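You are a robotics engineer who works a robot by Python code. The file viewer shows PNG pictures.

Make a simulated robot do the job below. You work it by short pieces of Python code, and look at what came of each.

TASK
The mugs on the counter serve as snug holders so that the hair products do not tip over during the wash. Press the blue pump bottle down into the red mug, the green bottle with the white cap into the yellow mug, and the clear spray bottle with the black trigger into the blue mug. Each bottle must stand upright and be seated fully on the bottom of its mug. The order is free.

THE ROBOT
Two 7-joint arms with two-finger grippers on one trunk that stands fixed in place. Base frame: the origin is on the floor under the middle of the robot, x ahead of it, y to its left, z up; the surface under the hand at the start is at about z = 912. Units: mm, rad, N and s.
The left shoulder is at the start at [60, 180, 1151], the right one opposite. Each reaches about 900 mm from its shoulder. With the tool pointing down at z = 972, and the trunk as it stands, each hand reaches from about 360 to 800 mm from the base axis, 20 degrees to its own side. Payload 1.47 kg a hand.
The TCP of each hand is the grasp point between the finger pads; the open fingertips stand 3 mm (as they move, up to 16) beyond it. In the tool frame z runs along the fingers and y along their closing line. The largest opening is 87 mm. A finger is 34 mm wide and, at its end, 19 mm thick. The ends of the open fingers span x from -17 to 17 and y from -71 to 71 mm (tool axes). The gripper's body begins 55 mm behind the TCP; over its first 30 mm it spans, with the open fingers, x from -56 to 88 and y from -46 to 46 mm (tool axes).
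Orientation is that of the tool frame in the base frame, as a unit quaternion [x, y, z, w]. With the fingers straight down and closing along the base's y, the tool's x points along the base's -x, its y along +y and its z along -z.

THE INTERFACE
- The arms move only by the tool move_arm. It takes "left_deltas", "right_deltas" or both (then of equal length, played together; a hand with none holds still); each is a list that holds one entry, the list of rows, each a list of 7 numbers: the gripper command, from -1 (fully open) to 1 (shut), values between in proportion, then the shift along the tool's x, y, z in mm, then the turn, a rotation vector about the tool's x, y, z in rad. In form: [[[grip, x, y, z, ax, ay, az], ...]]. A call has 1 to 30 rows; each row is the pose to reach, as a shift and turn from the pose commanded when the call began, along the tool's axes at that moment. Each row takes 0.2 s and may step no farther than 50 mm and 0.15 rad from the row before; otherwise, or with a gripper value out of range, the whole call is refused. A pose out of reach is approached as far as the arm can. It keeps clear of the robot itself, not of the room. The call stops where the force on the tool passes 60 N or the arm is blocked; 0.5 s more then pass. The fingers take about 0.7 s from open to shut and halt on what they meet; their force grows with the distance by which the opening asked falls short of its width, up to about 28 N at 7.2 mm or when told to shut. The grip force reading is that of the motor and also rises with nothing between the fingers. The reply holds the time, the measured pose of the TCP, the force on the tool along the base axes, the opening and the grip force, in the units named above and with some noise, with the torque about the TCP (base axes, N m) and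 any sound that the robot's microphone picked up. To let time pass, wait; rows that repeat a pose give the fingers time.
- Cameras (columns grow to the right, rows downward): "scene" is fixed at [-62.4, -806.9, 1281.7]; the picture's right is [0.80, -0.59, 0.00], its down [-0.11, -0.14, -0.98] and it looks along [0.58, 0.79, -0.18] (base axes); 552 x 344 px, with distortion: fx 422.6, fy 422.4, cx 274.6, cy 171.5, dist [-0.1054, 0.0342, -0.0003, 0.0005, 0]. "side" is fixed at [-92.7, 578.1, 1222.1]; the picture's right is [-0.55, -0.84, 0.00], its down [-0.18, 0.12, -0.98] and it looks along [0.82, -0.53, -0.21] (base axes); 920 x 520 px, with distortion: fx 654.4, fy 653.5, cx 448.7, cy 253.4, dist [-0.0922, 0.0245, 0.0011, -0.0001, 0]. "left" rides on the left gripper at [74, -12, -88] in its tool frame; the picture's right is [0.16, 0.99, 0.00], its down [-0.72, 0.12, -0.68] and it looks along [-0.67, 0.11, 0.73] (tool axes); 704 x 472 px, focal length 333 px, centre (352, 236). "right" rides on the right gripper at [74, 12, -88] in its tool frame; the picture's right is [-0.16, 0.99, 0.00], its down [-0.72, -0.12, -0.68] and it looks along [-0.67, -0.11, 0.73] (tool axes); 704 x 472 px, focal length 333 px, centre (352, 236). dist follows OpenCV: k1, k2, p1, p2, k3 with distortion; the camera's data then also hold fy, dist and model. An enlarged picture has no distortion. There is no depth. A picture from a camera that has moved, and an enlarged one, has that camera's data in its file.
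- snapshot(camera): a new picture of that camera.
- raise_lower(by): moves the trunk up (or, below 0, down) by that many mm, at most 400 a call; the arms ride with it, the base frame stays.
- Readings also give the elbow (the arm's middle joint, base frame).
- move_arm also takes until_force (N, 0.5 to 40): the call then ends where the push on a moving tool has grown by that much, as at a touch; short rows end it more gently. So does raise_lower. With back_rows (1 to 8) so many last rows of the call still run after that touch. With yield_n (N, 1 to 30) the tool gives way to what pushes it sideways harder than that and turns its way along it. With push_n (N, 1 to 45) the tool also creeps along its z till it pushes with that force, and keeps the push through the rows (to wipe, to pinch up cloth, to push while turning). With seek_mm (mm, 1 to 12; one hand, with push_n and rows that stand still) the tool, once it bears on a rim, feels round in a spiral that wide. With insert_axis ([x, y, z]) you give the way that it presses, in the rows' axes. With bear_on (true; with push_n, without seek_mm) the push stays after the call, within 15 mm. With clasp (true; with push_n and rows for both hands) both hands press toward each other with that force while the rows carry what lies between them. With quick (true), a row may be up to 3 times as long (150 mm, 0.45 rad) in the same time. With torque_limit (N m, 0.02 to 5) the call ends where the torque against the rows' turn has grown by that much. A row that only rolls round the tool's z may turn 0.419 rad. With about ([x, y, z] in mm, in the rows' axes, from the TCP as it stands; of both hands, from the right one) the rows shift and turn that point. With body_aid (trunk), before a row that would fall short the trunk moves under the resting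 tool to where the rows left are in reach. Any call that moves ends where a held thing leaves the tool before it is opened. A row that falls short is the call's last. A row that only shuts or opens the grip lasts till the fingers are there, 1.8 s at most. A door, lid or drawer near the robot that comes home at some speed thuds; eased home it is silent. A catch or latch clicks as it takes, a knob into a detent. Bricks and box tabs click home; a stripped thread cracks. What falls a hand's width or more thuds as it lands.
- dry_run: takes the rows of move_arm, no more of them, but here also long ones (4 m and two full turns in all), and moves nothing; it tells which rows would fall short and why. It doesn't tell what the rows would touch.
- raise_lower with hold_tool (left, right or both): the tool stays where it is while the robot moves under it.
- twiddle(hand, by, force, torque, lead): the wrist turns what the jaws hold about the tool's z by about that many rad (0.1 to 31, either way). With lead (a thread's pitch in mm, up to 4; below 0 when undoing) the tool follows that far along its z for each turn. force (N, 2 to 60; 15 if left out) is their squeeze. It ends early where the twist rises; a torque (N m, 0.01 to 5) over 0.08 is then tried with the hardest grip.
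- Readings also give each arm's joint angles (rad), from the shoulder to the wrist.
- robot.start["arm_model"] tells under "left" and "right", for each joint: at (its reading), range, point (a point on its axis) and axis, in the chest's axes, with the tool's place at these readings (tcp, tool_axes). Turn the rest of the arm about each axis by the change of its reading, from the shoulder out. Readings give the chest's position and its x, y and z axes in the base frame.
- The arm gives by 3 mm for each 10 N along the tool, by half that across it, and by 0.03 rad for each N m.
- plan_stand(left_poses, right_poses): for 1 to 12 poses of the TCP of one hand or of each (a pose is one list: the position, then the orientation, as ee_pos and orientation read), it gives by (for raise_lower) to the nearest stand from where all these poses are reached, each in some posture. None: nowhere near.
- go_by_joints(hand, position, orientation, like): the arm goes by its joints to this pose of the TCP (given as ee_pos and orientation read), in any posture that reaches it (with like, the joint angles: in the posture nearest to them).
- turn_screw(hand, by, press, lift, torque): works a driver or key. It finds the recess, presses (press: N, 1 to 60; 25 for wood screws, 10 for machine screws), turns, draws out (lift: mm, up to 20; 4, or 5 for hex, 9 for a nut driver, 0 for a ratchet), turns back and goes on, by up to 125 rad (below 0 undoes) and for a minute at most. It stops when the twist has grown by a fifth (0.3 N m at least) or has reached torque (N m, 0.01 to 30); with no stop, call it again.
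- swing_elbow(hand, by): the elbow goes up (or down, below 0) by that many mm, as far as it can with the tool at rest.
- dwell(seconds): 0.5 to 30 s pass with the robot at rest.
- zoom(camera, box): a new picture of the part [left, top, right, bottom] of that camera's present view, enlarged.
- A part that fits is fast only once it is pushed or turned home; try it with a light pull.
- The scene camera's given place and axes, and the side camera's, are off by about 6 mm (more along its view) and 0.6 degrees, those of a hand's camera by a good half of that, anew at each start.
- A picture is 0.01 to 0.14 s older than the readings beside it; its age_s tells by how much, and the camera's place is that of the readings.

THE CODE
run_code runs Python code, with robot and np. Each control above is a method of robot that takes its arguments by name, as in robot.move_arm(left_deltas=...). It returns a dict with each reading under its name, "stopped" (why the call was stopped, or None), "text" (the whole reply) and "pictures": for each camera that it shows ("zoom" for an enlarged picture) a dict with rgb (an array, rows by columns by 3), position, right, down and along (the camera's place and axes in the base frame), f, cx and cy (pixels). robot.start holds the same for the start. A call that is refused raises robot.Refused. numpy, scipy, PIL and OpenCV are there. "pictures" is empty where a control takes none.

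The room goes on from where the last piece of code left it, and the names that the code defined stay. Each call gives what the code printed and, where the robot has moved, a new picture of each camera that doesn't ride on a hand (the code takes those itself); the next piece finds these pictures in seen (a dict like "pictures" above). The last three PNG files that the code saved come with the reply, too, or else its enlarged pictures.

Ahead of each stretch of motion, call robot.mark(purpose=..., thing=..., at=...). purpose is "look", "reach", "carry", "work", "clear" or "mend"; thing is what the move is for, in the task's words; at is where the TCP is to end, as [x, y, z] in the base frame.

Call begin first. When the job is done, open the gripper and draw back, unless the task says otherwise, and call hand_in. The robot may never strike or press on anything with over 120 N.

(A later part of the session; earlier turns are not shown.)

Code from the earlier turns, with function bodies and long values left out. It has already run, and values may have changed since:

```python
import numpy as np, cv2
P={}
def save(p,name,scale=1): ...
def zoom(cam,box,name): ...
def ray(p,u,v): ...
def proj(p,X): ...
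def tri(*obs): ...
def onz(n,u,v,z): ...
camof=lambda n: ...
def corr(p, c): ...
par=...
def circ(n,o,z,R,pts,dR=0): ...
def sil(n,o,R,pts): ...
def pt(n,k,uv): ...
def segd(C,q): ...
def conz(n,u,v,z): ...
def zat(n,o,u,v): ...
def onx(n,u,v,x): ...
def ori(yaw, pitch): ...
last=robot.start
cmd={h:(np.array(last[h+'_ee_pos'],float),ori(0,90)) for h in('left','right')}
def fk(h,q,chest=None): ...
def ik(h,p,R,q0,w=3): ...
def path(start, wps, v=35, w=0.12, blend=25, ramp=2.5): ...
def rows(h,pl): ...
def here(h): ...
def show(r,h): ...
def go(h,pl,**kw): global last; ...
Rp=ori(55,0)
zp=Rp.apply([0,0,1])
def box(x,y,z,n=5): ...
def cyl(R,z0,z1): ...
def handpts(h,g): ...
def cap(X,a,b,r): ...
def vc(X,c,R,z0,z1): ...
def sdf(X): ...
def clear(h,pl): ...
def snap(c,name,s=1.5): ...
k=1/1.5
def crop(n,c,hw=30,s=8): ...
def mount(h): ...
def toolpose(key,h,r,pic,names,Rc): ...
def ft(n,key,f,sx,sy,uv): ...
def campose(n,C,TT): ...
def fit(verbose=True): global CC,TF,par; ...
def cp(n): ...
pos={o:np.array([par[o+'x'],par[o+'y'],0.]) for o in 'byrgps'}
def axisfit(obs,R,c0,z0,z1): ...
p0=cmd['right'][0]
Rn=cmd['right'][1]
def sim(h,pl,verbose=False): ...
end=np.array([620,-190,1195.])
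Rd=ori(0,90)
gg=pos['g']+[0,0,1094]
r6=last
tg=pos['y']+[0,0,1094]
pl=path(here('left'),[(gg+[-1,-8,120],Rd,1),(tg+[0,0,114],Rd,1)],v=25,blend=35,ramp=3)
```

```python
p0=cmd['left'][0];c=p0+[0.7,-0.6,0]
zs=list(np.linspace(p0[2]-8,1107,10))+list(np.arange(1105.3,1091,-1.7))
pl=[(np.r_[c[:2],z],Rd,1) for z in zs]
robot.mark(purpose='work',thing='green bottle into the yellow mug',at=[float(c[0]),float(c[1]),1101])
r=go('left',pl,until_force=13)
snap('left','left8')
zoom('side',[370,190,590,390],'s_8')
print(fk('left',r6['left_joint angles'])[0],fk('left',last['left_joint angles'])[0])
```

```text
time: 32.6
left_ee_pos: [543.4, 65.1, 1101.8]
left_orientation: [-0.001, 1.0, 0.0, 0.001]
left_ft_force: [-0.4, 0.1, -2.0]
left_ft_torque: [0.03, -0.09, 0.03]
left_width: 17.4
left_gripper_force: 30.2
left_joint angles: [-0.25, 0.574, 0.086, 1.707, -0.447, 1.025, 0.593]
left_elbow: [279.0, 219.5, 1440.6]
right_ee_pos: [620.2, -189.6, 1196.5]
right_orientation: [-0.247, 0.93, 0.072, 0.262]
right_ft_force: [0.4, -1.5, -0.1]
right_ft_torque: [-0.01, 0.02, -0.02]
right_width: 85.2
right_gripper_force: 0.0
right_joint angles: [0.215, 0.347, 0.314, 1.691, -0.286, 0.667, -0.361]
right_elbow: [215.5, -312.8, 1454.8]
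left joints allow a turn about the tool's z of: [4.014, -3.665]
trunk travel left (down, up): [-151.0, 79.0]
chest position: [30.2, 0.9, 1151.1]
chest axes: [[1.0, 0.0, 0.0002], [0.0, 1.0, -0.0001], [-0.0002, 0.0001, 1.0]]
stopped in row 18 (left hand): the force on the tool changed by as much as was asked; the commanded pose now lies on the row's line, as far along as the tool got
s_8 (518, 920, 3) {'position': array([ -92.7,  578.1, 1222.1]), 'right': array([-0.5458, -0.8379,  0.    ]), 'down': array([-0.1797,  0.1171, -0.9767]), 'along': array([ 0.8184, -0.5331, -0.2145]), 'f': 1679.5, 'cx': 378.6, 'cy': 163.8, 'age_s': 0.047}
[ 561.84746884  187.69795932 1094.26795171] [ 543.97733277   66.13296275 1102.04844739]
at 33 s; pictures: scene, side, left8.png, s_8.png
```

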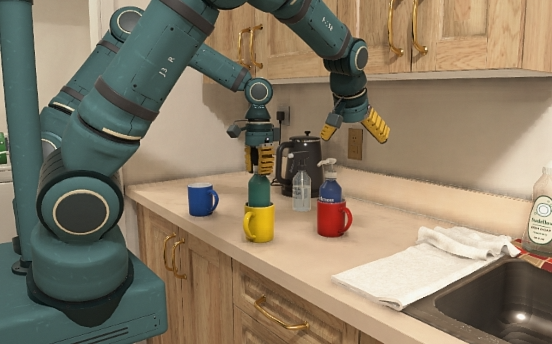

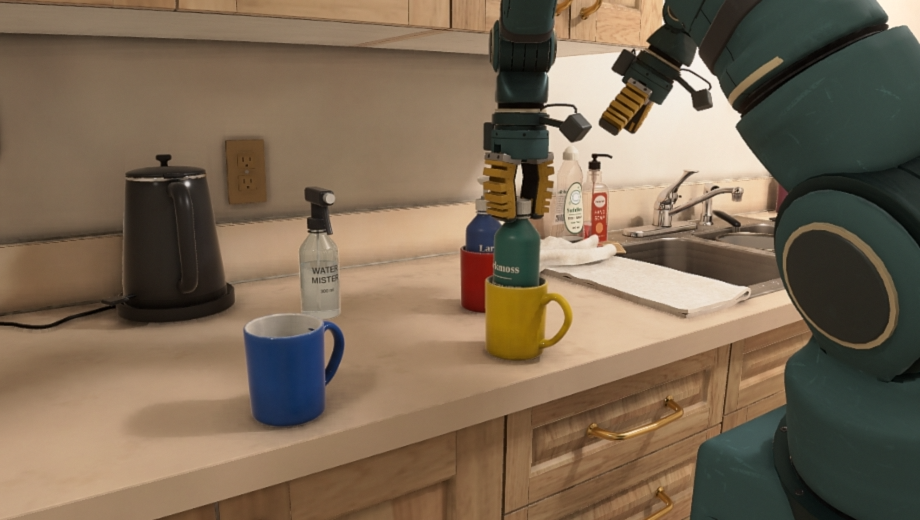

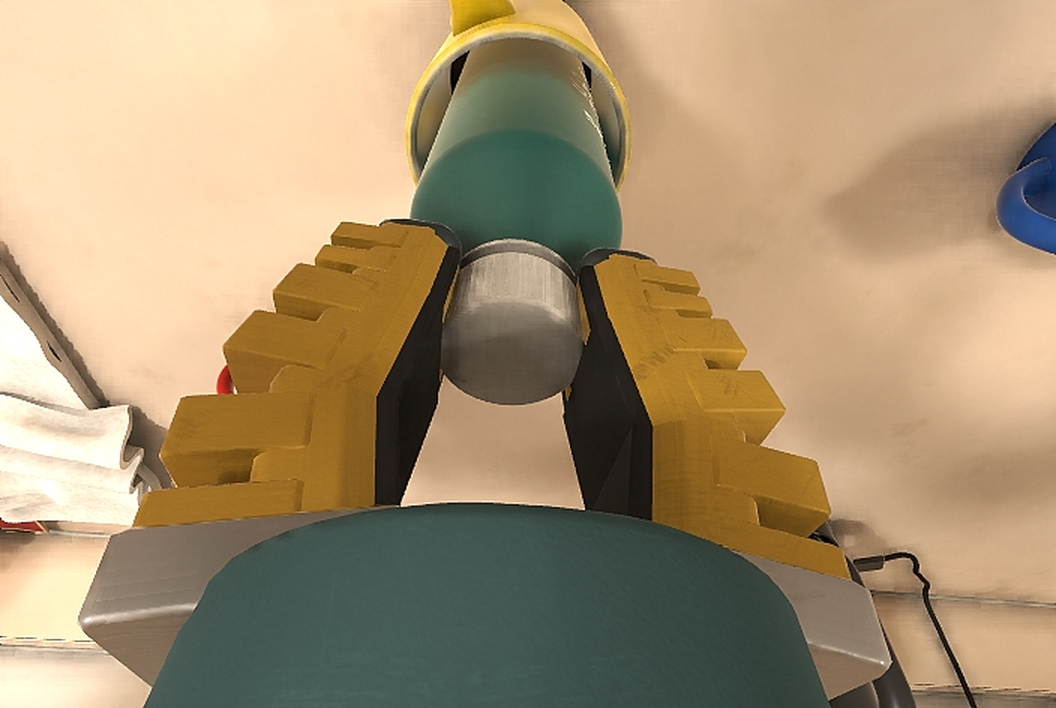

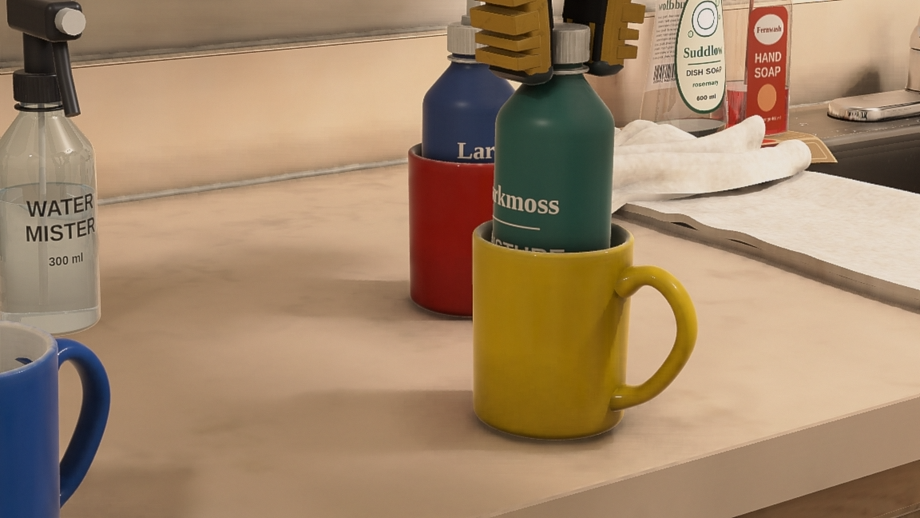

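```python
pos['g']=pos['y']+[0,0,7]
print('spray',[zat('s_spray','s',*q) for q in [(377,262),(411,206),(405,198),(404,188),(403,157),(416,108)]])
P['_a']=cp('s_sprayhead');P['_b']=cp('c_spray');P['_c']=cp('l_spray')
print('trigger end',tri(('_a',535,401),('_b',219,133),('_c',318,280)),'top',tri(('_a',497,193),('_b',237,72)))
Rs=ori(-0.4,3);zs_=Rs.apply([0,0,1]);gs=pos['s']+[0,0,1057]-2*zs_
p0,Rn=cmd['left']
pl=path((p0,Rn,-0.25),[(p0+[3,3,55],ori(0,86),-0.6),(np.array([640,200,1125.]),ori(0,40),-0.6),(gs-85*zs_,Rs,-0.6)],v=30,w=.12,blend=28,ramp=3)
clear('left',pl);print(len(pl))
pl2=path(pl[-1],[(gs,Rs,-0.3)],v=20);clear('left',pl2)
for yaw in (0,-20):
    Rb=ori(yaw,3);tb=pos['b']+[0,0,1057]-2*Rb.apply([0,0,1])
    pl3=path(pl2[-1],[(gs+[-15,0,50],Rs,1),(tb+[80,-45,116],Rb,1),(tb+[0,0,114],Rb,1),(tb+[0,0,7],Rb,1)],v=40)
    sim('left',pl+pl2+pl3,True) if yaw==0 else print(sim('left',pl+pl2+pl3))
print(robot.dry_run(left_deltas=rows('left',pl+pl2[-1:]+pl3[2::3]))['text'])
```

```text
spray [(np.float64(1013.9), np.float64(29.3)), (np.float64(1039.6), np.float64(12.8)), (np.float64(1043.5), np.float64(15.4)), (np.float64(1048.2), np.float64(15.6)), (np.float64(1062.6), np.float64(15.4)), (np.float64(1085.1), np.float64(8.6))]
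trigger end (array([ 773.9,  220.3, 1045.1]), [0.4, 0.2, 0.5]) top (array([ 789.1,  220.6, 1084. ]), [0.3, 0.3])
{'g': (13.7, 'finger', 0), 'y': (78.9, 'cam', 12), 's': (48.5, 'finger', 16), 'b': (65.4, 'wrist', 16), 'counter': (44.8, 'cam', 16)}
17
{'s': (4.2, 'body', 6), 'counter': (40.3, 'cam', 6), 'b': (65.4, 'wrist', 3)}
[ 544.   65. 1107.] [-0.25  0.57  0.09  1.71 -0.45  1.03  0.6 ] 0.0 elbow [ 279.  223. 1442.] wrist [ 542.   65. 1299.]
[ 544.   66. 1122.] [-0.26  0.54  0.09  1.7  -0.45  1.04  0.59] 0.0 elbow [ 272.  224. 1447.] wrist [ 539.   66. 1314.]
[ 547.   70. 1142.] [-0.27  0.51  0.09  1.69 -0.46  1.05  0.59] 0.0 elbow [ 261.  228. 1454.] wrist [ 534.   70. 1334.]
[ 556.   82. 1152.] [-0.27  0.47  0.08  1.72 -0.5   0.99  0.6 ] 0.0 elbow [ 249.  235. 1460.] wrist [ 527.   81. 1343.]
[ 569.  100. 1149.] [-0.26  0.43  0.05  1.78 -0.58  0.85  0.62] 0.0 elbow [ 240.  243. 1464.] wrist [ 519.  100. 1335.]
[ 583.  120. 1144.] [-0.25  0.41  0.    1.83 -0.67  0.7   0.66] 0.0 elbow [ 233.  249. 1466.] wrist [ 511.  120. 1323.]
[ 597.  140. 1140.] [-0.25  0.39 -0.06  1.89 -0.79  0.55  0.74] 0.0 elbow [ 228.  252. 1468.] wrist [ 504.  140. 1308.]
[ 611.  159. 1135.] [-0.29  0.39 -0.17  1.93 -0.96  0.38  0.87] 0.1 elbow [ 226.  250. 1470.] wrist [ 499.  159. 1291.]
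[ 625.  179. 1130.] [-0.44  0.42 -0.42  1.97 -1.26  0.18  1.17] 0.2 elbow [ 228.  231. 1472.] wrist [ 495.  179. 1272.]
[ 640.  195. 1124.] [-0.08  0.41 -0.04  1.99 -2.07  0.29  1.86] 0.4 elbow [ 239.  278. 1455.] wrist [ 494.  195. 1249.]
[ 656.  204. 1114.] [ 0.15  0.46  0.19  2.   -2.48  0.42  2.17] 0.1 elbow [ 254.  307. 1434.] wrist [ 496.  204. 1221.]
[ 673.  208. 1103.] [ 0.27  0.54  0.3   1.99 -2.75  0.56  2.34] 0.1 elbow [ 274.  326. 1410.] wrist [ 501.  208. 1190.]
[ 690.  211. 1091.] [ 0.54  0.69  0.61  1.97 -2.86  0.73  2.23] 0.2 elbow [ 291.  376. 1357.] wrist [ 509.  212. 1157.]
[ 707.  215. 1079.] [ 0.99  1.44  1.45  1.92 -2.86  0.97  1.24] 6.5 elbow [ 288.  461. 1095.] wrist [ 521.  219. 1130.]
[ 721.  219. 1069.] [ 0.96  2.06  1.95  1.86 -2.86  0.93  0.44] 19.9 elbow [278. 359. 917.] wrist [ 533.  242. 1105.]
[ 730.  221. 1064.] [ 0.97  2.06  1.93  1.82 -2.86  0.82  0.43] 24.6 elbow [274. 361. 916.] wrist [ 541.  249. 1090.]
[ 733.  221. 1062.] [ 0.97  2.06  1.92  1.8  -2.86  0.79  0.43] 26.1 elbow [274. 362. 915.] wrist [ 544.  251. 1085.]
[ 736.  221. 1061.] [ 0.96  2.06  1.93  1.79 -2.86  0.78  0.42] 25.9 elbow [276. 360. 916.] wrist [ 548.  251. 1085.]
[ 747.  221. 1061.] [ 0.94  2.06  1.95  1.74 -2.86  0.76  0.41] 25.4 elbow [283. 355. 919.] wrist [ 559.  250. 1083.]
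[ 766.  221. 1060.] [ 0.89  2.06  1.98  1.67 -2.86  0.73  0.39] 24.4 elbow [294. 345. 923.] wrist [ 577.  249. 1081.]
[ 784.  221. 1059.] [ 0.84  2.06  2.01  1.59 -2.86  0.69  0.36] 23.2 elbow [306. 335. 928.] wrist [ 596.  248. 1079.]
[ 803.  221. 1058.] [ 0.78  2.06  2.05  1.5  -2.86  0.65  0.32] 21.9 elbow [318. 323. 933.] wrist [ 614.  247. 1077.]
[ 814.  221. 1057.] [ 0.75  2.06  2.08  1.45 -2.86  0.63  0.3 ] 20.9 elbow [325. 316. 937.] wrist [ 625.  246. 1075.]
[ 818.  221. 1057.] [ 0.74  2.06  2.09  1.43 -2.86  0.62  0.29] 20.6 elbow [327. 313. 938.] wrist [ 629.  245. 1075.]
[ 815.  221. 1064.] [ 0.73  2.06  2.1   1.45 -2.86  0.64  0.29] 20.1 elbow [328. 313. 939.] wrist [ 626.  245. 1082.]
[ 809.  221. 1086.] [ 0.72  2.06  2.14  1.5  -2.86  0.7   0.27] 18.8 elbow [330. 311. 941.] wrist [ 619.  244. 1103.]
[ 788.  229. 1111.] [ 0.75  2.06  2.16  1.6  -2.86  0.79  0.28] 16.0 elbow [325. 318. 939.] wrist [ 597.  249. 1126.]
[ 756.  247. 1123.] [ 0.83  2.06  2.14  1.73 -2.86  0.86  0.31] 11.6 elbow [308. 337. 931.] wrist [ 565.  261. 1137.]
[ 724.  265. 1134.] [ 0.9   2.06  2.12  1.85 -2.86  0.93  0.34] 6.3 elbow [290. 353. 925.] wrist [ 532.  273. 1146.]
[ 692.  283. 1145.] [ 0.98  2.06  2.11  1.97 -2.86  0.99  0.37] 0.0 elbow [272. 368. 919.] wrist [ 500.  284. 1154.]
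[ 660.  301. 1155.] [ 1.05  2.05  2.13  2.06 -2.8   1.04  0.35] 0.0 elbow [254. 384. 917.] wrist [ 468.  301. 1165.]
[ 628.  319. 1166.] [ 1.12  2.04  2.15  2.15 -2.73  1.09  0.34] 0.0 elbow [235. 400. 916.] wrist [ 435.  319. 1176.]
[ 595.  338. 1172.] [ 1.19  2.03  2.18  2.22 -2.65  1.12  0.33] 0.0 elbow [212. 414. 914.] wrist [ 403.  338. 1182.]
[ 561.  356. 1172.] [ 1.29  2.04  2.2   2.3  -2.57  1.13  0.31] 0.0 elbow [183. 425. 908.] wrist [ 369.  356. 1182.]
[ 534.  372. 1165.] [ 1.38  2.06  2.21  2.35 -2.5   1.12  0.28] 0.0 elbow [154. 429. 899.] wrist [ 341.  372. 1175.]
[ 527.  376. 1133.] [ 1.5   2.06  2.09  2.36 -2.51  1.    0.31] 0.0 elbow [115. 435. 894.] wrist [ 335.  376. 1143.]
[ 527.  376. 1095.] [ 1.61  2.06  1.94  2.35 -2.57  0.87  0.34] 0.0 elbow [ 82. 435. 889.] wrist [ 335.  376. 1105.]
[ 527.  376. 1072.] [ 1.67  2.06  1.86  2.34 -2.62  0.79  0.36] 0.0 elbow [ 65. 434. 887.] wrist [ 335.  376. 1082.]
[ 527.  376. 1064.] [ 1.68  2.06  1.83  2.33 -2.63  0.77  0.36] 0.0 elbow [ 60. 433. 886.] wrist [ 335.  376. 1074.]
[ 1.66554979  2.05949     1.96600827  2.16489867 -1.83384656  0.74297505 -0.31281174]
every row is in reach
at 33 s; pictures: scene, side
```

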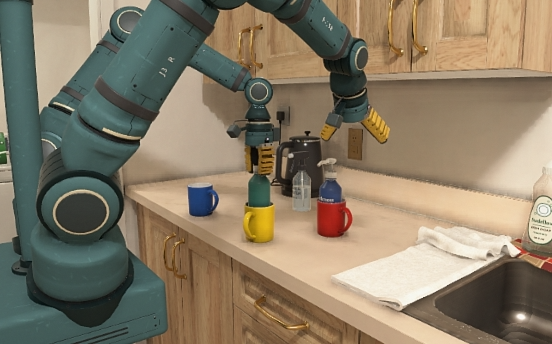

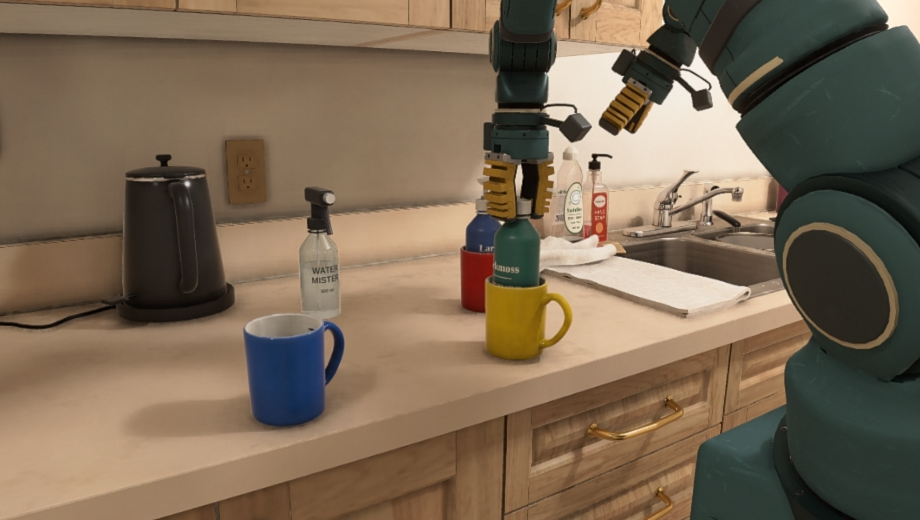

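```python
up=p0+[0,18,55]
plA=[(p0,Rn,0.25),(p0,Rn,-0.1)]+path((p0,Rn,-0.2),[(p0+[0,0,28],Rd,-0.5),(up,Rd,-0.6)],v=22,blend=15,ramp=2)
clear('left',plA[2:]);qa=sim('left',plA)
pre=gs-90*zs_
for seed in ([0,.6,.1,1.8,0.3,-.9,-.1],[0.2,.7,.3,1.8,0.5,-.9,-.5]):
    qb,e=ik('left',pre,Rs,np.array(seed));print(qa.round(2),qb.round(2),e,fk('left',qb)[2][3].round())
    J=[(*fk('left',qa+(qb-qa)*t)[:2],-0.6) for t in np.linspace(0,1,15)]
    print([j[0].round().tolist() for j in J[::2]]);clear('left',J)
    for yaw in(0,20):
        Rb=ori(yaw,3);tb=pos['b']+[0,0,1057]-2*Rb.apply([0,0,1]);q=qb
        for p,R,g in path((pre,Rs,0),[(gs,Rs,1),(gs+[-15,0,50],Rs,1),(tb+[80,-45,116],Rb,1),(tb+[0,0,114],Rb,1),(tb+[0,0,7],Rb,1),(tb+[0,0,7]-75*Rb.apply([0,0,1]),Rb,1)],v=40):
            q,e=ik('left',p,R,q)
            if e>.5: print('short',p,e)
        print(' yaw',yaw,q.round(2),fk('left',q)[2][3].round())
```

```text
{'g': (12.9, 'finger', 0)}
[-0.24  0.5   0.1   1.65 -0.42  1.16  0.54] [ 0.09  0.82 -0.07  1.84 -0.14 -1.05 -0.23] 0.03408952269061441 [ 351.  282. 1349.]
[[543.0, 83.0, 1157.0], [588.0, 73.0, 1121.0], [631.0, 72.0, 1094.0], [669.0, 82.0, 1076.0], [701.0, 103.0, 1065.0], [723.0, 135.0, 1060.0], [733.0, 176.0, 1059.0], [728.0, 221.0, 1062.0]]
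{'g': (-5.7, 'cam', 6), 'p': (30.8, 'finger', 5), 'r': (63.2, 'finger', 8), 'y': (21.0, 'cam', 9), 's': (26.0, 'finger', 12), 'counter': (45.1, 'cam', 14), 'b': (65.5, 'wrist', 14)}
 yaw 0 [ 0.54  0.43 -0.29  2.51 -0.79 -1.45 -0.11] [ 213.  386. 1413.]
short [ 464.2795359   351.99942352 1067.62046064] 13.644587384093459
short [ 456.93868542  349.32757245 1068.02986863] 20.88804570019301
 yaw 20 [ 0.22  0.56 -0.33  2.57 -0.15 -1.65 -0.15] [ 277.  336. 1401.]
[-0.24  0.5   0.1   1.65 -0.42  1.16  0.54] [ 0.31  0.83  0.22  1.84 -0.16 -1.02 -0.44] 0.05688096671561889 [ 343.  332. 1327.]
[[543.0, 83.0, 1157.0], [587.0, 71.0, 1121.0], [628.0, 66.0, 1095.0], [666.0, 73.0, 1078.0], [698.0, 93.0, 1068.0], [721.0, 125.0, 1063.0], [732.0, 169.0, 1062.0], [728.0, 221.0, 1062.0]]
{'g': (-5.2, 'cam', 7), 'p': (27.1, 'finger', 6), 'y': (19.6, 'cam', 9), 'r': (62.6, 'finger', 8), 's': (23.0, 'finger', 12), 'counter': (45.1, 'cam', 14), 'b': (65.5, 'wrist', 14)}
 yaw 0 [ 0.84  0.41  0.03  2.51 -0.81 -1.36 -0.2 ] [ 182.  415. 1405.]
short [ 464.2795359   351.99942352 1067.62046064] 13.656237431252423
short [ 456.93868542  349.32757245 1068.02986863] 20.898787244140806
 yaw 20 [ 0.48  0.54 -0.05  2.57 -0.19 -1.63 -0.3 ] [ 253.  377. 1392.]
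at 33 s; pictures: none, as the robot has not moved
```

```python
up=np.array([590,205,1150.]);Ru=ori(0,58)
plA=[(p0,Rn,0.25),(p0,Rn,-0.1)]+path((p0,Rn,-0.2),[(p0+[1,2,52],ori(0,88),-0.6),(up,Ru,-0.6)],v=28,blend=22,ramp=3)
clear('left',plA[2:]);qa=sim('left',plA)
qb,e=ik('left',pre,Rs,np.array([0.1,.7,.15,1.8,-.3,-.9,-.1]));print(len(plA),qa.round(2),qb.round(2),e,fk('left',qb)[2][3].round())
J=[(*fk('left',qa+(qb-qa)*t)[:2],-0.6) for t in np.linspace(0,1,15)]
print([j[0].round().tolist() for j in J[::2]]);clear('left',J)
```

```text
{'g': (12.3, 'finger', 0)}
13 [-0.13  0.29 -0.07  1.94 -0.77  0.46  0.6 ] [ 0.15  0.82  0.01  1.84 -0.15 -1.04 -0.29] 0.023789799323395144 [ 349.  296. 1344.]
[[590.0, 205.0, 1150.0], [619.0, 181.0, 1131.0], [647.0, 165.0, 1117.0], [673.0, 158.0, 1105.0], [695.0, 160.0, 1095.0], [713.0, 173.0, 1086.0], [724.0, 194.0, 1075.0], [728.0, 221.0, 1062.0]]
{'g': (54.5, 'cam', 6), 's': (23.0, 'finger', 11), 'y': (57.6, 'cam', 8), 'counter': (45.1, 'cam', 14), 'b': (65.4, 'wrist', 14)}
at 33 s; pictures: none, as the robot has not moved
```

```python
up=np.array([592,235,1150.]);Ru=ori(-3,58);pre=gs-95*zs_
plA=[(p0,Rn,0.25),(p0,Rn,-0.1)]+path((p0,Rn,-0.2),[(p0+[1,2,52],ori(0,88),-0.6),(up,Ru,-0.6)],v=28,blend=22,ramp=3)
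robot.mark(purpose='clear',thing='green bottle with the white cap',at=up.tolist())
r=go('left',plA)
qa=np.array(last['left_joint angles']);qb,e=ik('left',pre,Rs,np.array([0.05,.7,.05,1.8,-.3,-.9,-.1]))
J=[(*fk('left',qa+(qb-qa)*t)[:2],-0.6) for t in np.linspace(0,1,25)]
clear('left',J)
m=min(min(d.min() for d in sdf(R.apply(X)+p).values()) for p,R,g in J for X in handpts('left',g).values())
if m>20 and not r['stopped']:
    robot.mark(purpose='reach',thing='clear spray bottle',at=gs.tolist())
    last=robot.go_by_joints(hand='left',position=pre.tolist(),orientation=Rs.as_quat().tolist(),like=qb.tolist());cmd['left']=(pre,Rs);print(last['text'])
snap('left','left9')
zoom('side',[240,160,540,340],'s_9')
zoom('scene',[215,125,350,245],'c_9');save(P['c_9'],'c_9',2)
```

```text
t 36.3 stopped None {'ee_pos': [593.4, 235.2, 1149.9], 'orientation': [0.026, 0.961, -0.007, 0.276], 'ft_force': [-0.3, -0.5, -0.1], 'ft_torque': [0.0, 0.0, -0.02], 'width': 69.7, 'gripper_force': 3.1, 'joint angles': [-0.017, 0.281, -0.026, 1.915, -0.634, 0.443, 0.349], 'elbow': [197.5, 292.2, 1471.1]} [30.5, 0.9, 1151.1]
{'s': (32.9, 'finger', 18), 'y': (79.4, 'cam', 14), 'counter': (45.3, 'cam', 24), 'b': (65.8, 'wrist', 24), 'g': (80.0, 'wrist', 24)}
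time: 38.9
left_ee_pos: [722.6, 222.4, 1061.5]
left_orientation: [0.004, 0.725, -0.004, 0.689]
left_ft_force: [0.4, -0.6, -0.5]
left_ft_torque: [0.0, 0.01, 0.0]
left_width: 69.7
left_gripper_force: 3.2
left_joint angles: [0.091, 0.813, -0.068, 1.861, -0.154, -1.059, -0.232]
left_elbow: [346.5, 283.2, 1352.0]
right_ee_pos: [620.4, -189.6, 1196.5]
right_orientation: [-0.247, 0.93, 0.072, 0.262]
right_ft_force: [0.5, 1.4, 0.7]
right_ft_torque: [-0.02, 0.01, -0.02]
right_width: 85.2
right_gripper_force: 0.0
right_joint angles: [0.215, 0.347, 0.314, 1.691, -0.286, 0.667, -0.361]
right_elbow: [214.0, -313.4, 1456.2]
trunk travel left (down, up): [-151.0, 79.0]
chest position: [30.4, 0.8, 1150.9]
chest axes: [[1.0, 0.0, 0.0], [0.0, 1.0, 0.0], [0.0, 0.0, 1.0]]
s_9 (518, 920, 3) {'position': array([ -92.7,  578.1, 1222.1]), 'right': array([-0.5458, -0.8379,  0.    ]), 'down': array([-0.1797,  0.1171, -0.9767]), 'along': array([ 0.8184, -0.5331, -0.2145]), 'f': 1857.6, 'cx': 629.4, 'cy': 268.8, 'age_s': 0.036}
c_9 (347, 552, 3) {'position': array([ -62.4, -806.9, 1281.7]), 'right': array([ 0.8041, -0.5945,  0.    ]), 'down': array([-0.1065, -0.144 , -0.9838]), 'along': array([ 0.5849,  0.7911, -0.1791]), 'f': 1213.4, 'cx': 253.0, 'cy': 134.0, 'age_s': 0.03}
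at 39 s; pictures: scene, side, left9.png, s_9.png, c_9.png
```

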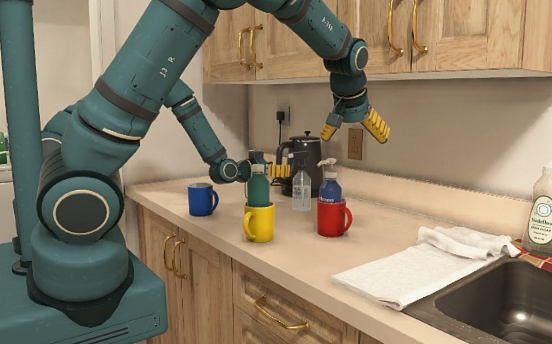

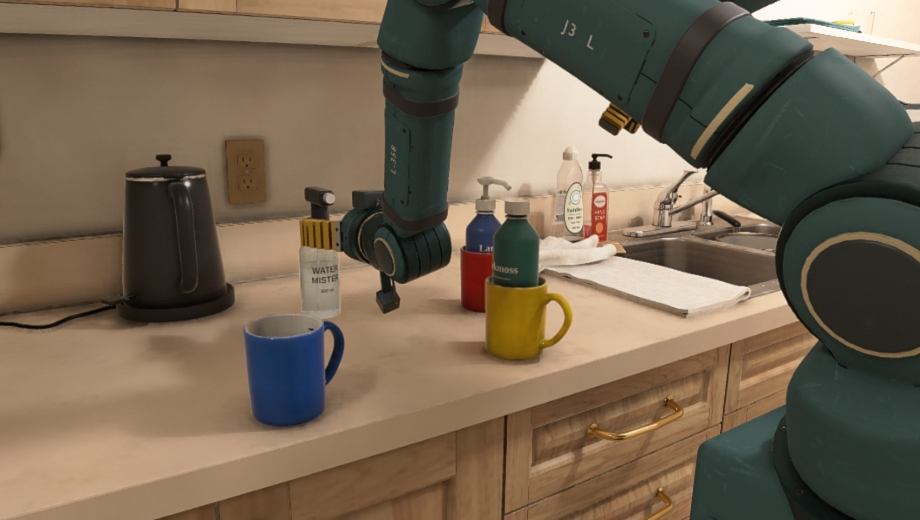

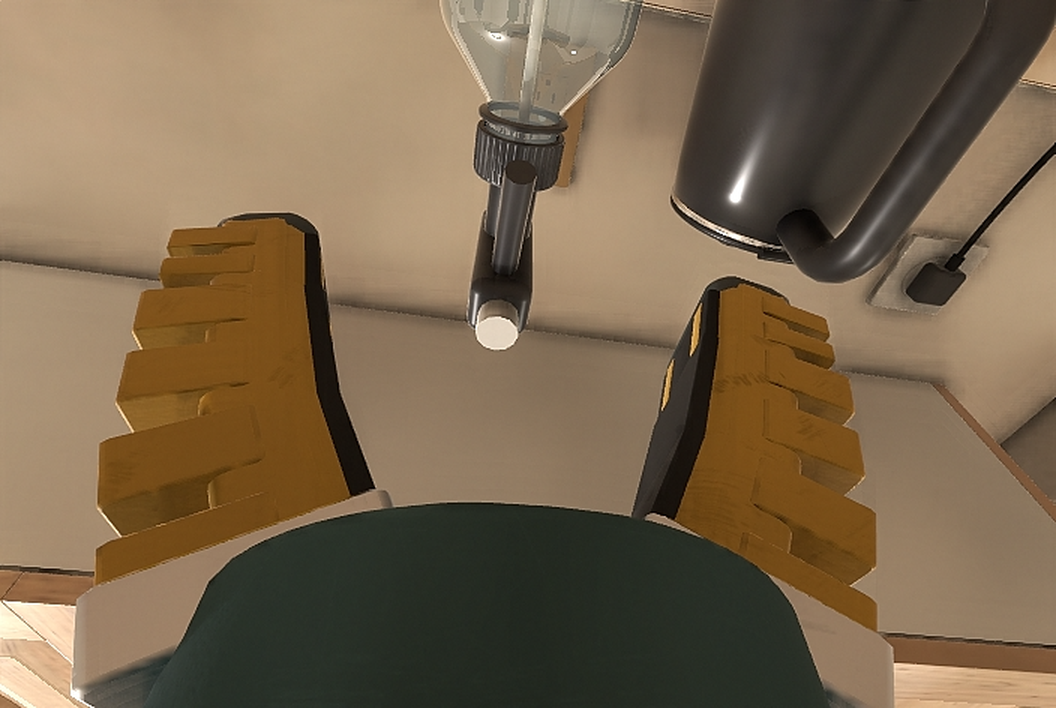

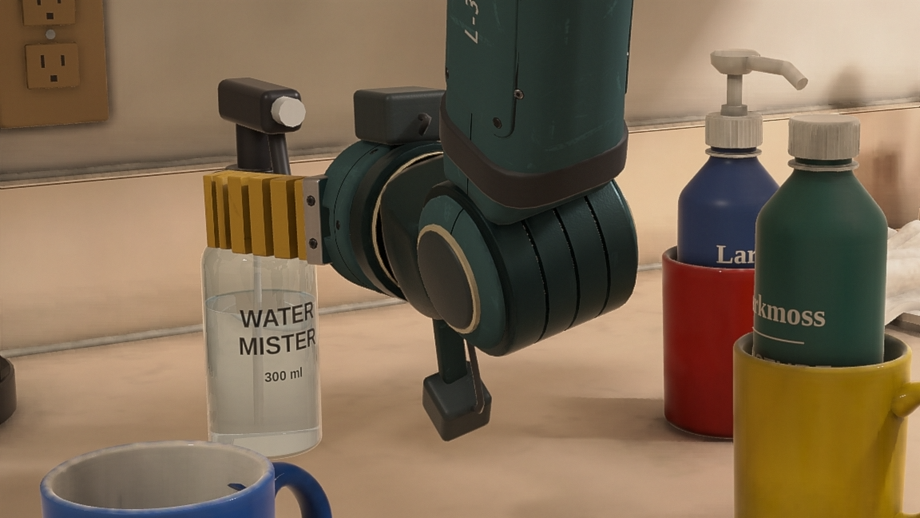

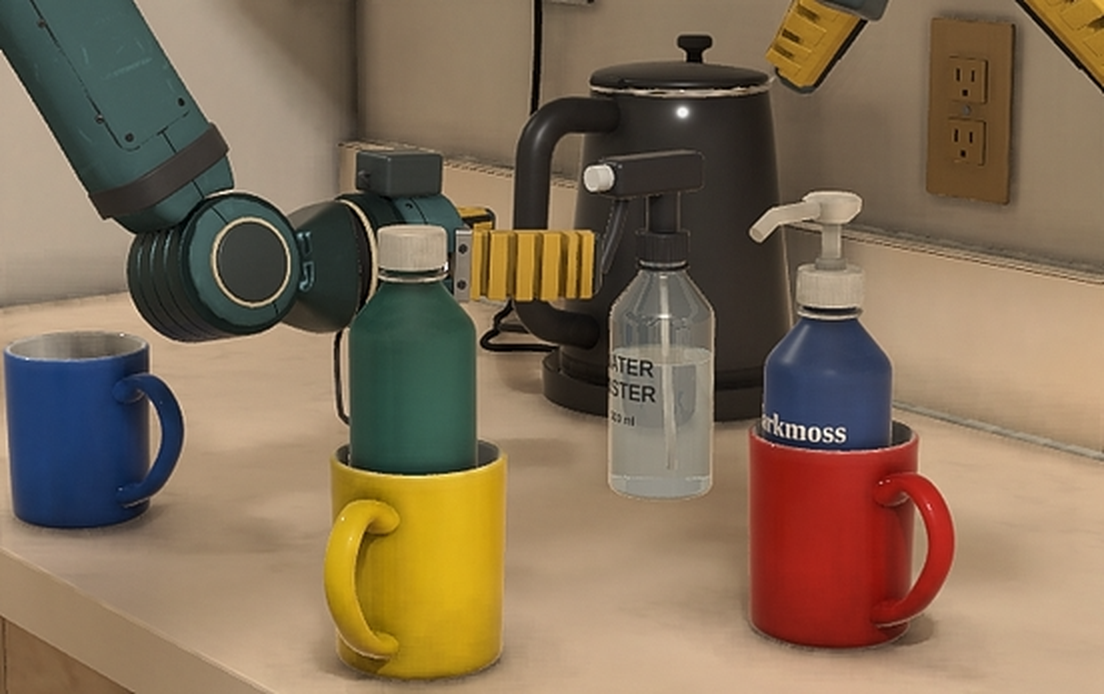

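```python
toolpose('L9','left',last,P['left9'],['left9'],Rs)
par.update(tx=773.9,ty=220.3,tz=1045.1)
sil('left9','s','sR',np.array([(440,8),(642,10)])*k);sil('left9','s','sc',np.array([(475,145),(561.5,160)])*k)
pt('left9',('snx','sny','snz'),(496.5*k,332.5*k));pt('left9',('tx','ty','tz'),(520.5*k,171*k))
pt('s_sprayhead',('tx','ty','tz'),(535,401));pt('c_spray',('tx','ty','tz'),(219,133));pt('l_spray',('tx','ty','tz'),(318,280))
fit()
m_,B_=mount('right');pc=corr(dict(P['right2'],position=m_,right=B_[:,0],down=B_[:,1],along=B_[:,2]),CC['right'])
for q,xx in [((403,438),14),((409,525),14),((641,415),14),((632,510),14),((466,455),-14),((452,515),-14),((627,460),-14),((630,510),-14),((618,519),17)]:
    o,d=ray(pc,q[0]*k,q[1]*k);print(q,(o+d*(xx-o[0])/d[0]).round(1))
gs=np.array([par['sx'],par['sy'],1057])-2*zs_
for n in('t','sn'): print(n,Rs.inv().apply(np.array([par[n+a] for a in 'xyz'])-gs).round(1))
```

```text
L9 [ 723.2  221.8 1061.9]
bx=529.3±0.8, by=375.7±0.8, yx=542.7±0.7, yy=65.3±0.6, rx=723.2±0.7, ry=-18.0±0.6, gx=560.8±0.7, gy=187.4±0.6, px=819.9±0.7, py=-49.8±0.6, sx=819.8±0.9, sy=220.8±0.6, bR=39.2±0.2, yR=39.3±0.2, rR=39.4±0.2, gR=29.3±0.2, pR=30.1±0.2, sR=29.7±0.2, bz=1006.8±0.8, yz=1007.2±0.8, rz=1006.6±0.8, gz=1102.8±0.8, gc=15.6±0.3, z0=913.6±0.8, pz=1112.3±1.1, pnx=767.7±1.0, pny=-49.5±1.1, pnz=1100.0±1.0, snx=767.6±1.0, sny=220.9±0.7, snz=1097.3±0.7, pc=15.8±0.3, sc=15.7±0.3, k1x=768.3±2.9, k1y=-220.8±2.6, k1z=1340.8±1.7, k2x=772.9±2.7, k2y=-465.0±2.3, k2z=1340.3±1.8, fx=14.1±0.4, fy=45.8±0.2, fz=-13.8±0.7, dx=8.6±0.2, dy=68.2±0.3, dz=1.3±0.7, tx=774.0±1.1, ty=220.5±0.7, tz=1045.2±0.7
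{'side': array([-2.5595,  0.9476,  6.1002, -0.0011, -0.0014, -0.0034]), 'scene': array([ 4.1172,  1.0834, -8.7869,  0.0049,  0.0038,  0.0022]), 'left': array([ 3.7253, -0.0035,  6.6641,  0.0017,  0.001 , -0.0009]), 'right': array([-0.1143, -2.9245,  1.7857,  0.0005, -0.0046, -0.0033])}
{'L0': array([ 461.3,  296.5, 1237.5]), 'R0': array([ 580.8, -127.6, 1175.3]), 'R1': array([ 770.1, -110.5, 1072. ]), 'L9': array([ 723.1,  221.6, 1062. ])}
rms 0.6629404433866569 max 2.3506382538583086
(403, 438) [ 14.  -18.7 -34.7]
(409, 525) [ 14.  -14.8 -50.2]
(641, 415) [ 14.   19.4 -34.8]
(632, 510) [ 14.   15.7 -50.5]
(466, 455) [-14.  -16.9 -18.4]
(452, 515) [-14.  -18.3 -32.9]
(627, 460) [-14.   18.  -23.5]
(630, 510) [-14.   17.  -34.8]
(618, 519) [ 17.   13.7 -53.3]
t [ 14.2  -0.6 -43.1]
sn [-37.5  -0.3 -52.2]
at 39 s; pictures: none, as the robot has not moved
```

```python
cmd['left']=(TF['L9'][1].copy(),Rs)
pl=path(here('left'),[(gs-35*zs_,Rs,-0.5),(gs,Rs,-0.25)],v=20,blend=12,ramp=2.5)
robot.mark(purpose='reach',thing='clear spray bottle',at=gs.tolist())
r=go('left',pl+[(gs,Rs,0.1),(gs,Rs,1)]);r10=r
snap('left','left10')
zoom('side',[250,170,400,330],'s_10')
zoom('scene',[260,135,345,220],'c_10');save(P['c_10'],'c_10',2)
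```

```text
t 42.0 stopped None {'ee_pos': [817.5, 220.3, 1056.9], 'orientation': [0.001, 0.726, -0.001, 0.688], 'ft_force': [0.2, 0.4, -0.7], 'ft_torque': [0.05, -0.02, 0.03], 'width': 26.7, 'gripper_force': 28.8, 'joint angles': [0.082, 0.99, -0.059, 1.456, -0.138, -0.833, -0.213], 'elbow': [384.2, 264.4, 1300.4]} [30.4, 0.8, 1150.8]
s_10 (518, 920, 3) {'position': array([ -92.7,  578.1, 1222.1]), 'right': array([-0.5458, -0.8379,  0.    ]), 'down': array([-0.1797,  0.1171, -0.9767]), 'along': array([ 0.8184, -0.5331, -0.2145]), 'f': 2093.6, 'cx': 859.0, 'cy': 270.0, 'age_s': 0.043}
c_10 (347, 552, 3) {'position': array([ -62.4, -806.9, 1281.7]), 'right': array([ 0.8041, -0.5945,  0.    ]), 'down': array([-0.1065, -0.144 , -0.9838]), 'along': array([ 0.5849,  0.7911, -0.1791]), 'f': 1715.4, 'cx': 162.2, 'cy': 148.6, 'age_s': 0.038}
at 42 s; pictures: scene, side, left10.png, s_10.png, c_10.png
```

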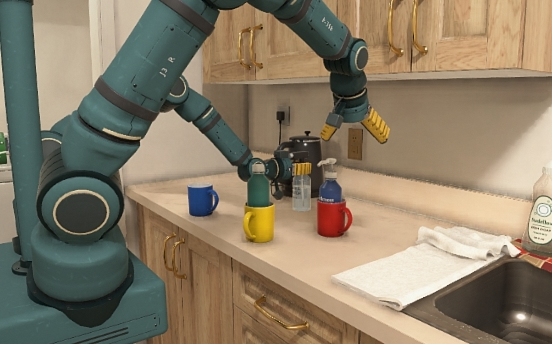

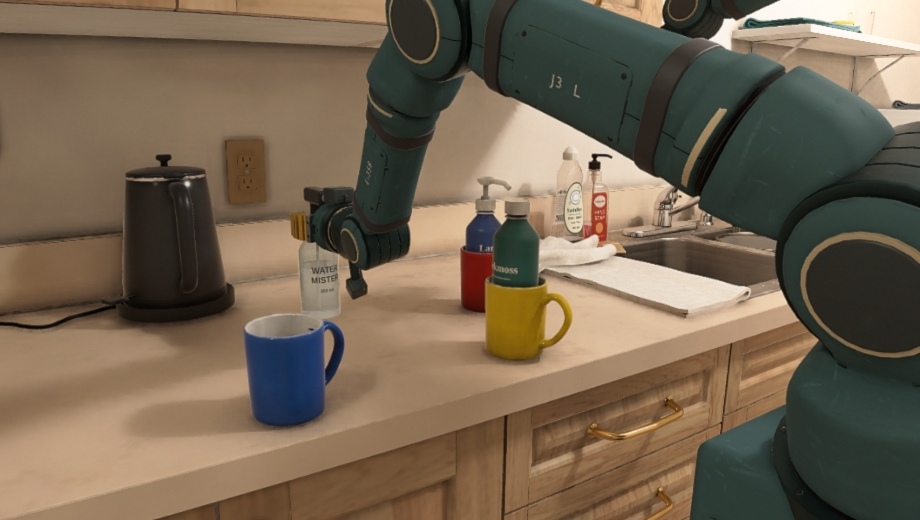

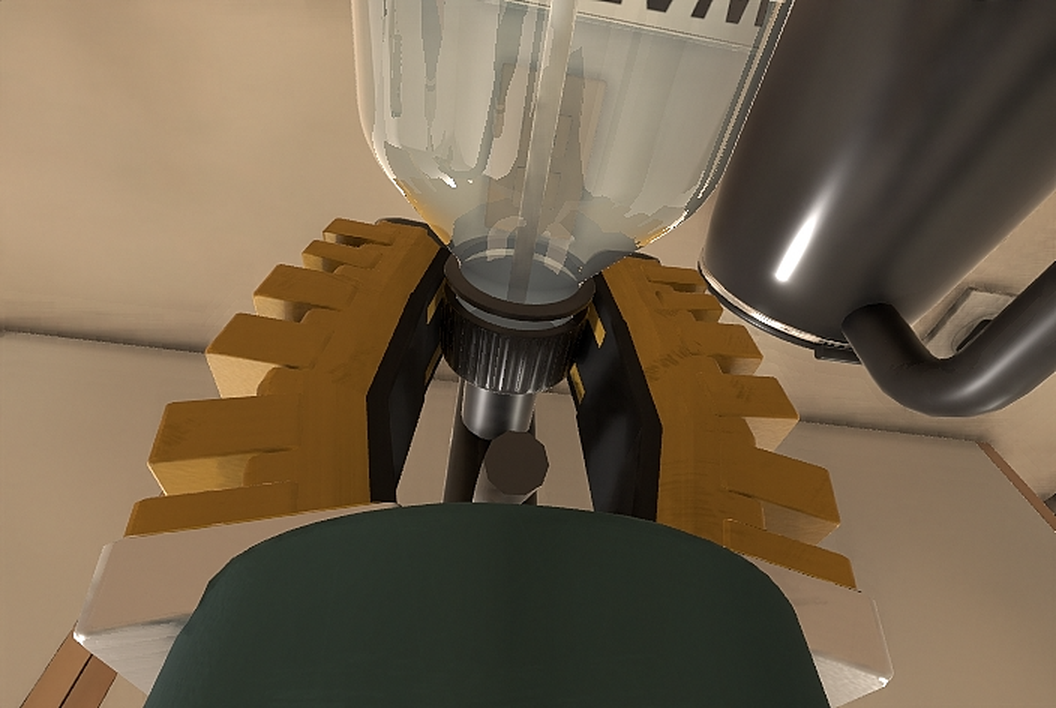

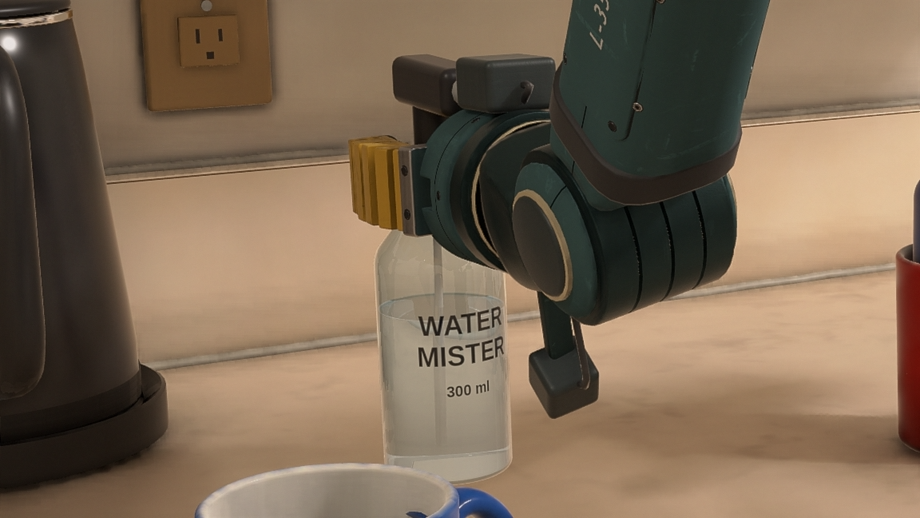

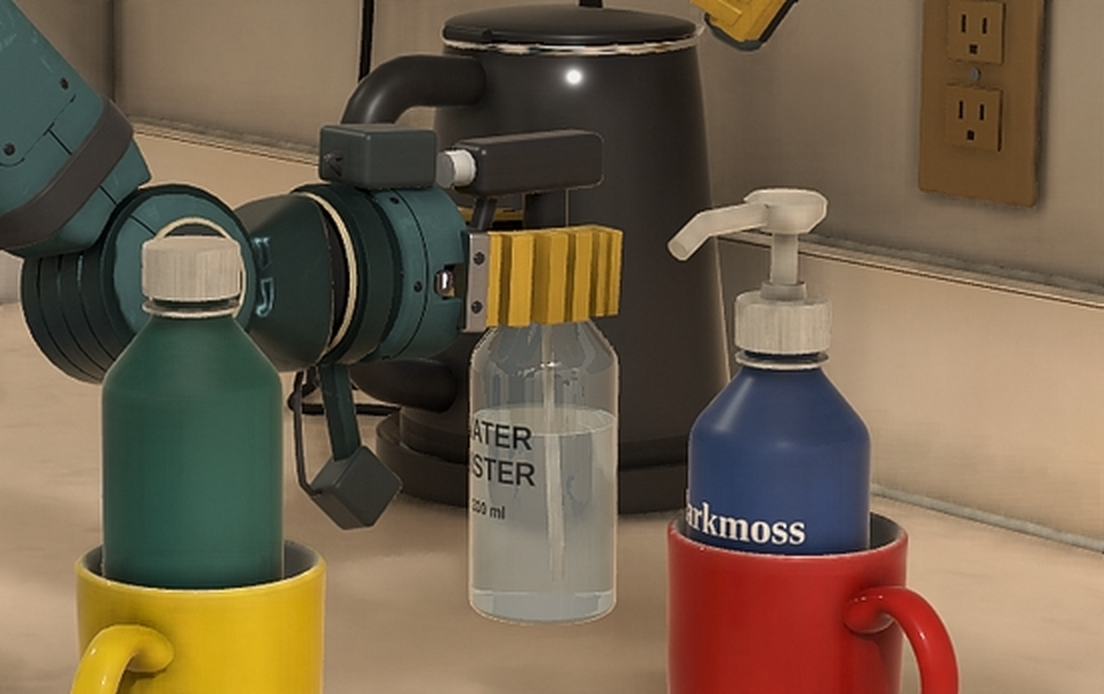

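```python
tb=np.array([par['bx'],par['by'],1057])-2*zs_
pl=path(here('left'),[(gs+[-10,4,55],Rs,1),(tb+[170,-90,118],Rs,1),(tb+[0,0,114],Rs,1)],v=30,blend=35,ramp=3.5)
clear('left',pl);print(sim('left',pl).round(2))
print([(round(np.linalg.norm((p-tb)[:2])-69),round(p[2]-1057-95)) for p,R,g in pl])
d=robot.dry_run(left_deltas=rows('left',pl+[(tb+[0,0,2],Rs,1),(tb+[-45,0,8],Rs,1)]))['text'];print(d)
if 'every row is in reach' in d:
    robot.mark(purpose='carry',thing='clear spray bottle',at=(tb+[0,0,7]).tolist())
    r=go('left',pl)
snap('left','left11')
zoom('side',[200,170,380,370],'s_11')
zoom('scene',[165,110,245,215],'c_11');save(P['c_11'],'c_11',2)
```

```text
{'s': (-13.4, 'finger', 0), 'counter': (44.4, 'cam', 0), 'b': (58.7, 'cam', 12)}
[ 0.39  0.19 -0.19  2.35 -0.67 -1.04  0.04]
[(259, -91), (257, -79), (251, -60), (237, -39), (215, -23), (190, -10), (164, 3), (138, 14), (111, 21), (83, 22), (54, 22), (25, 21), (-3, 20), (-32, 20), (-53, 19), (-65, 19), (-69, 19)]
every row is in reach
t 45.7 stopped None {'ee_pos': [526.4, 376.2, 1171.7], 'orientation': [0.001, 0.725, -0.002, 0.688], 'ft_force': [-0.4, 1.0, -2.0], 'ft_torque': [-0.02, -0.02, 0.01], 'width': 27.2, 'gripper_force': 28.9, 'joint angles': [0.396, 0.185, -0.183, 2.353, -0.668, -1.038, 0.04], 'elbow': [151.9, 342.7, 1464.8]} [30.6, 0.8, 1150.8]
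s_11 (518, 920, 3) {'position': array([ -92.7,  578.1, 1222.1]), 'right': array([-0.5458, -0.8379,  0.    ]), 'down': array([-0.1797,  0.1171, -0.9767]), 'along': array([ 0.8184, -0.5331, -0.2145]), 'f': 1665.7, 'cx': 868.9, 'cy': 215.9, 'age_s': 0.052}
c_11 (347, 552, 3) {'position': array([ -62.4, -806.9, 1281.7]), 'right': array([ 0.8041, -0.5945,  0.    ]), 'down': array([-0.1065, -0.144 , -0.9838]), 'along': array([ 0.5849,  0.7911, -0.1791]), 'f': 1381.0, 'cx': 505.1, 'cy': 202.9, 'age_s': 0.047}
at 46 s; pictures: scene, side, left11.png, s_11.png, c_11.png
```

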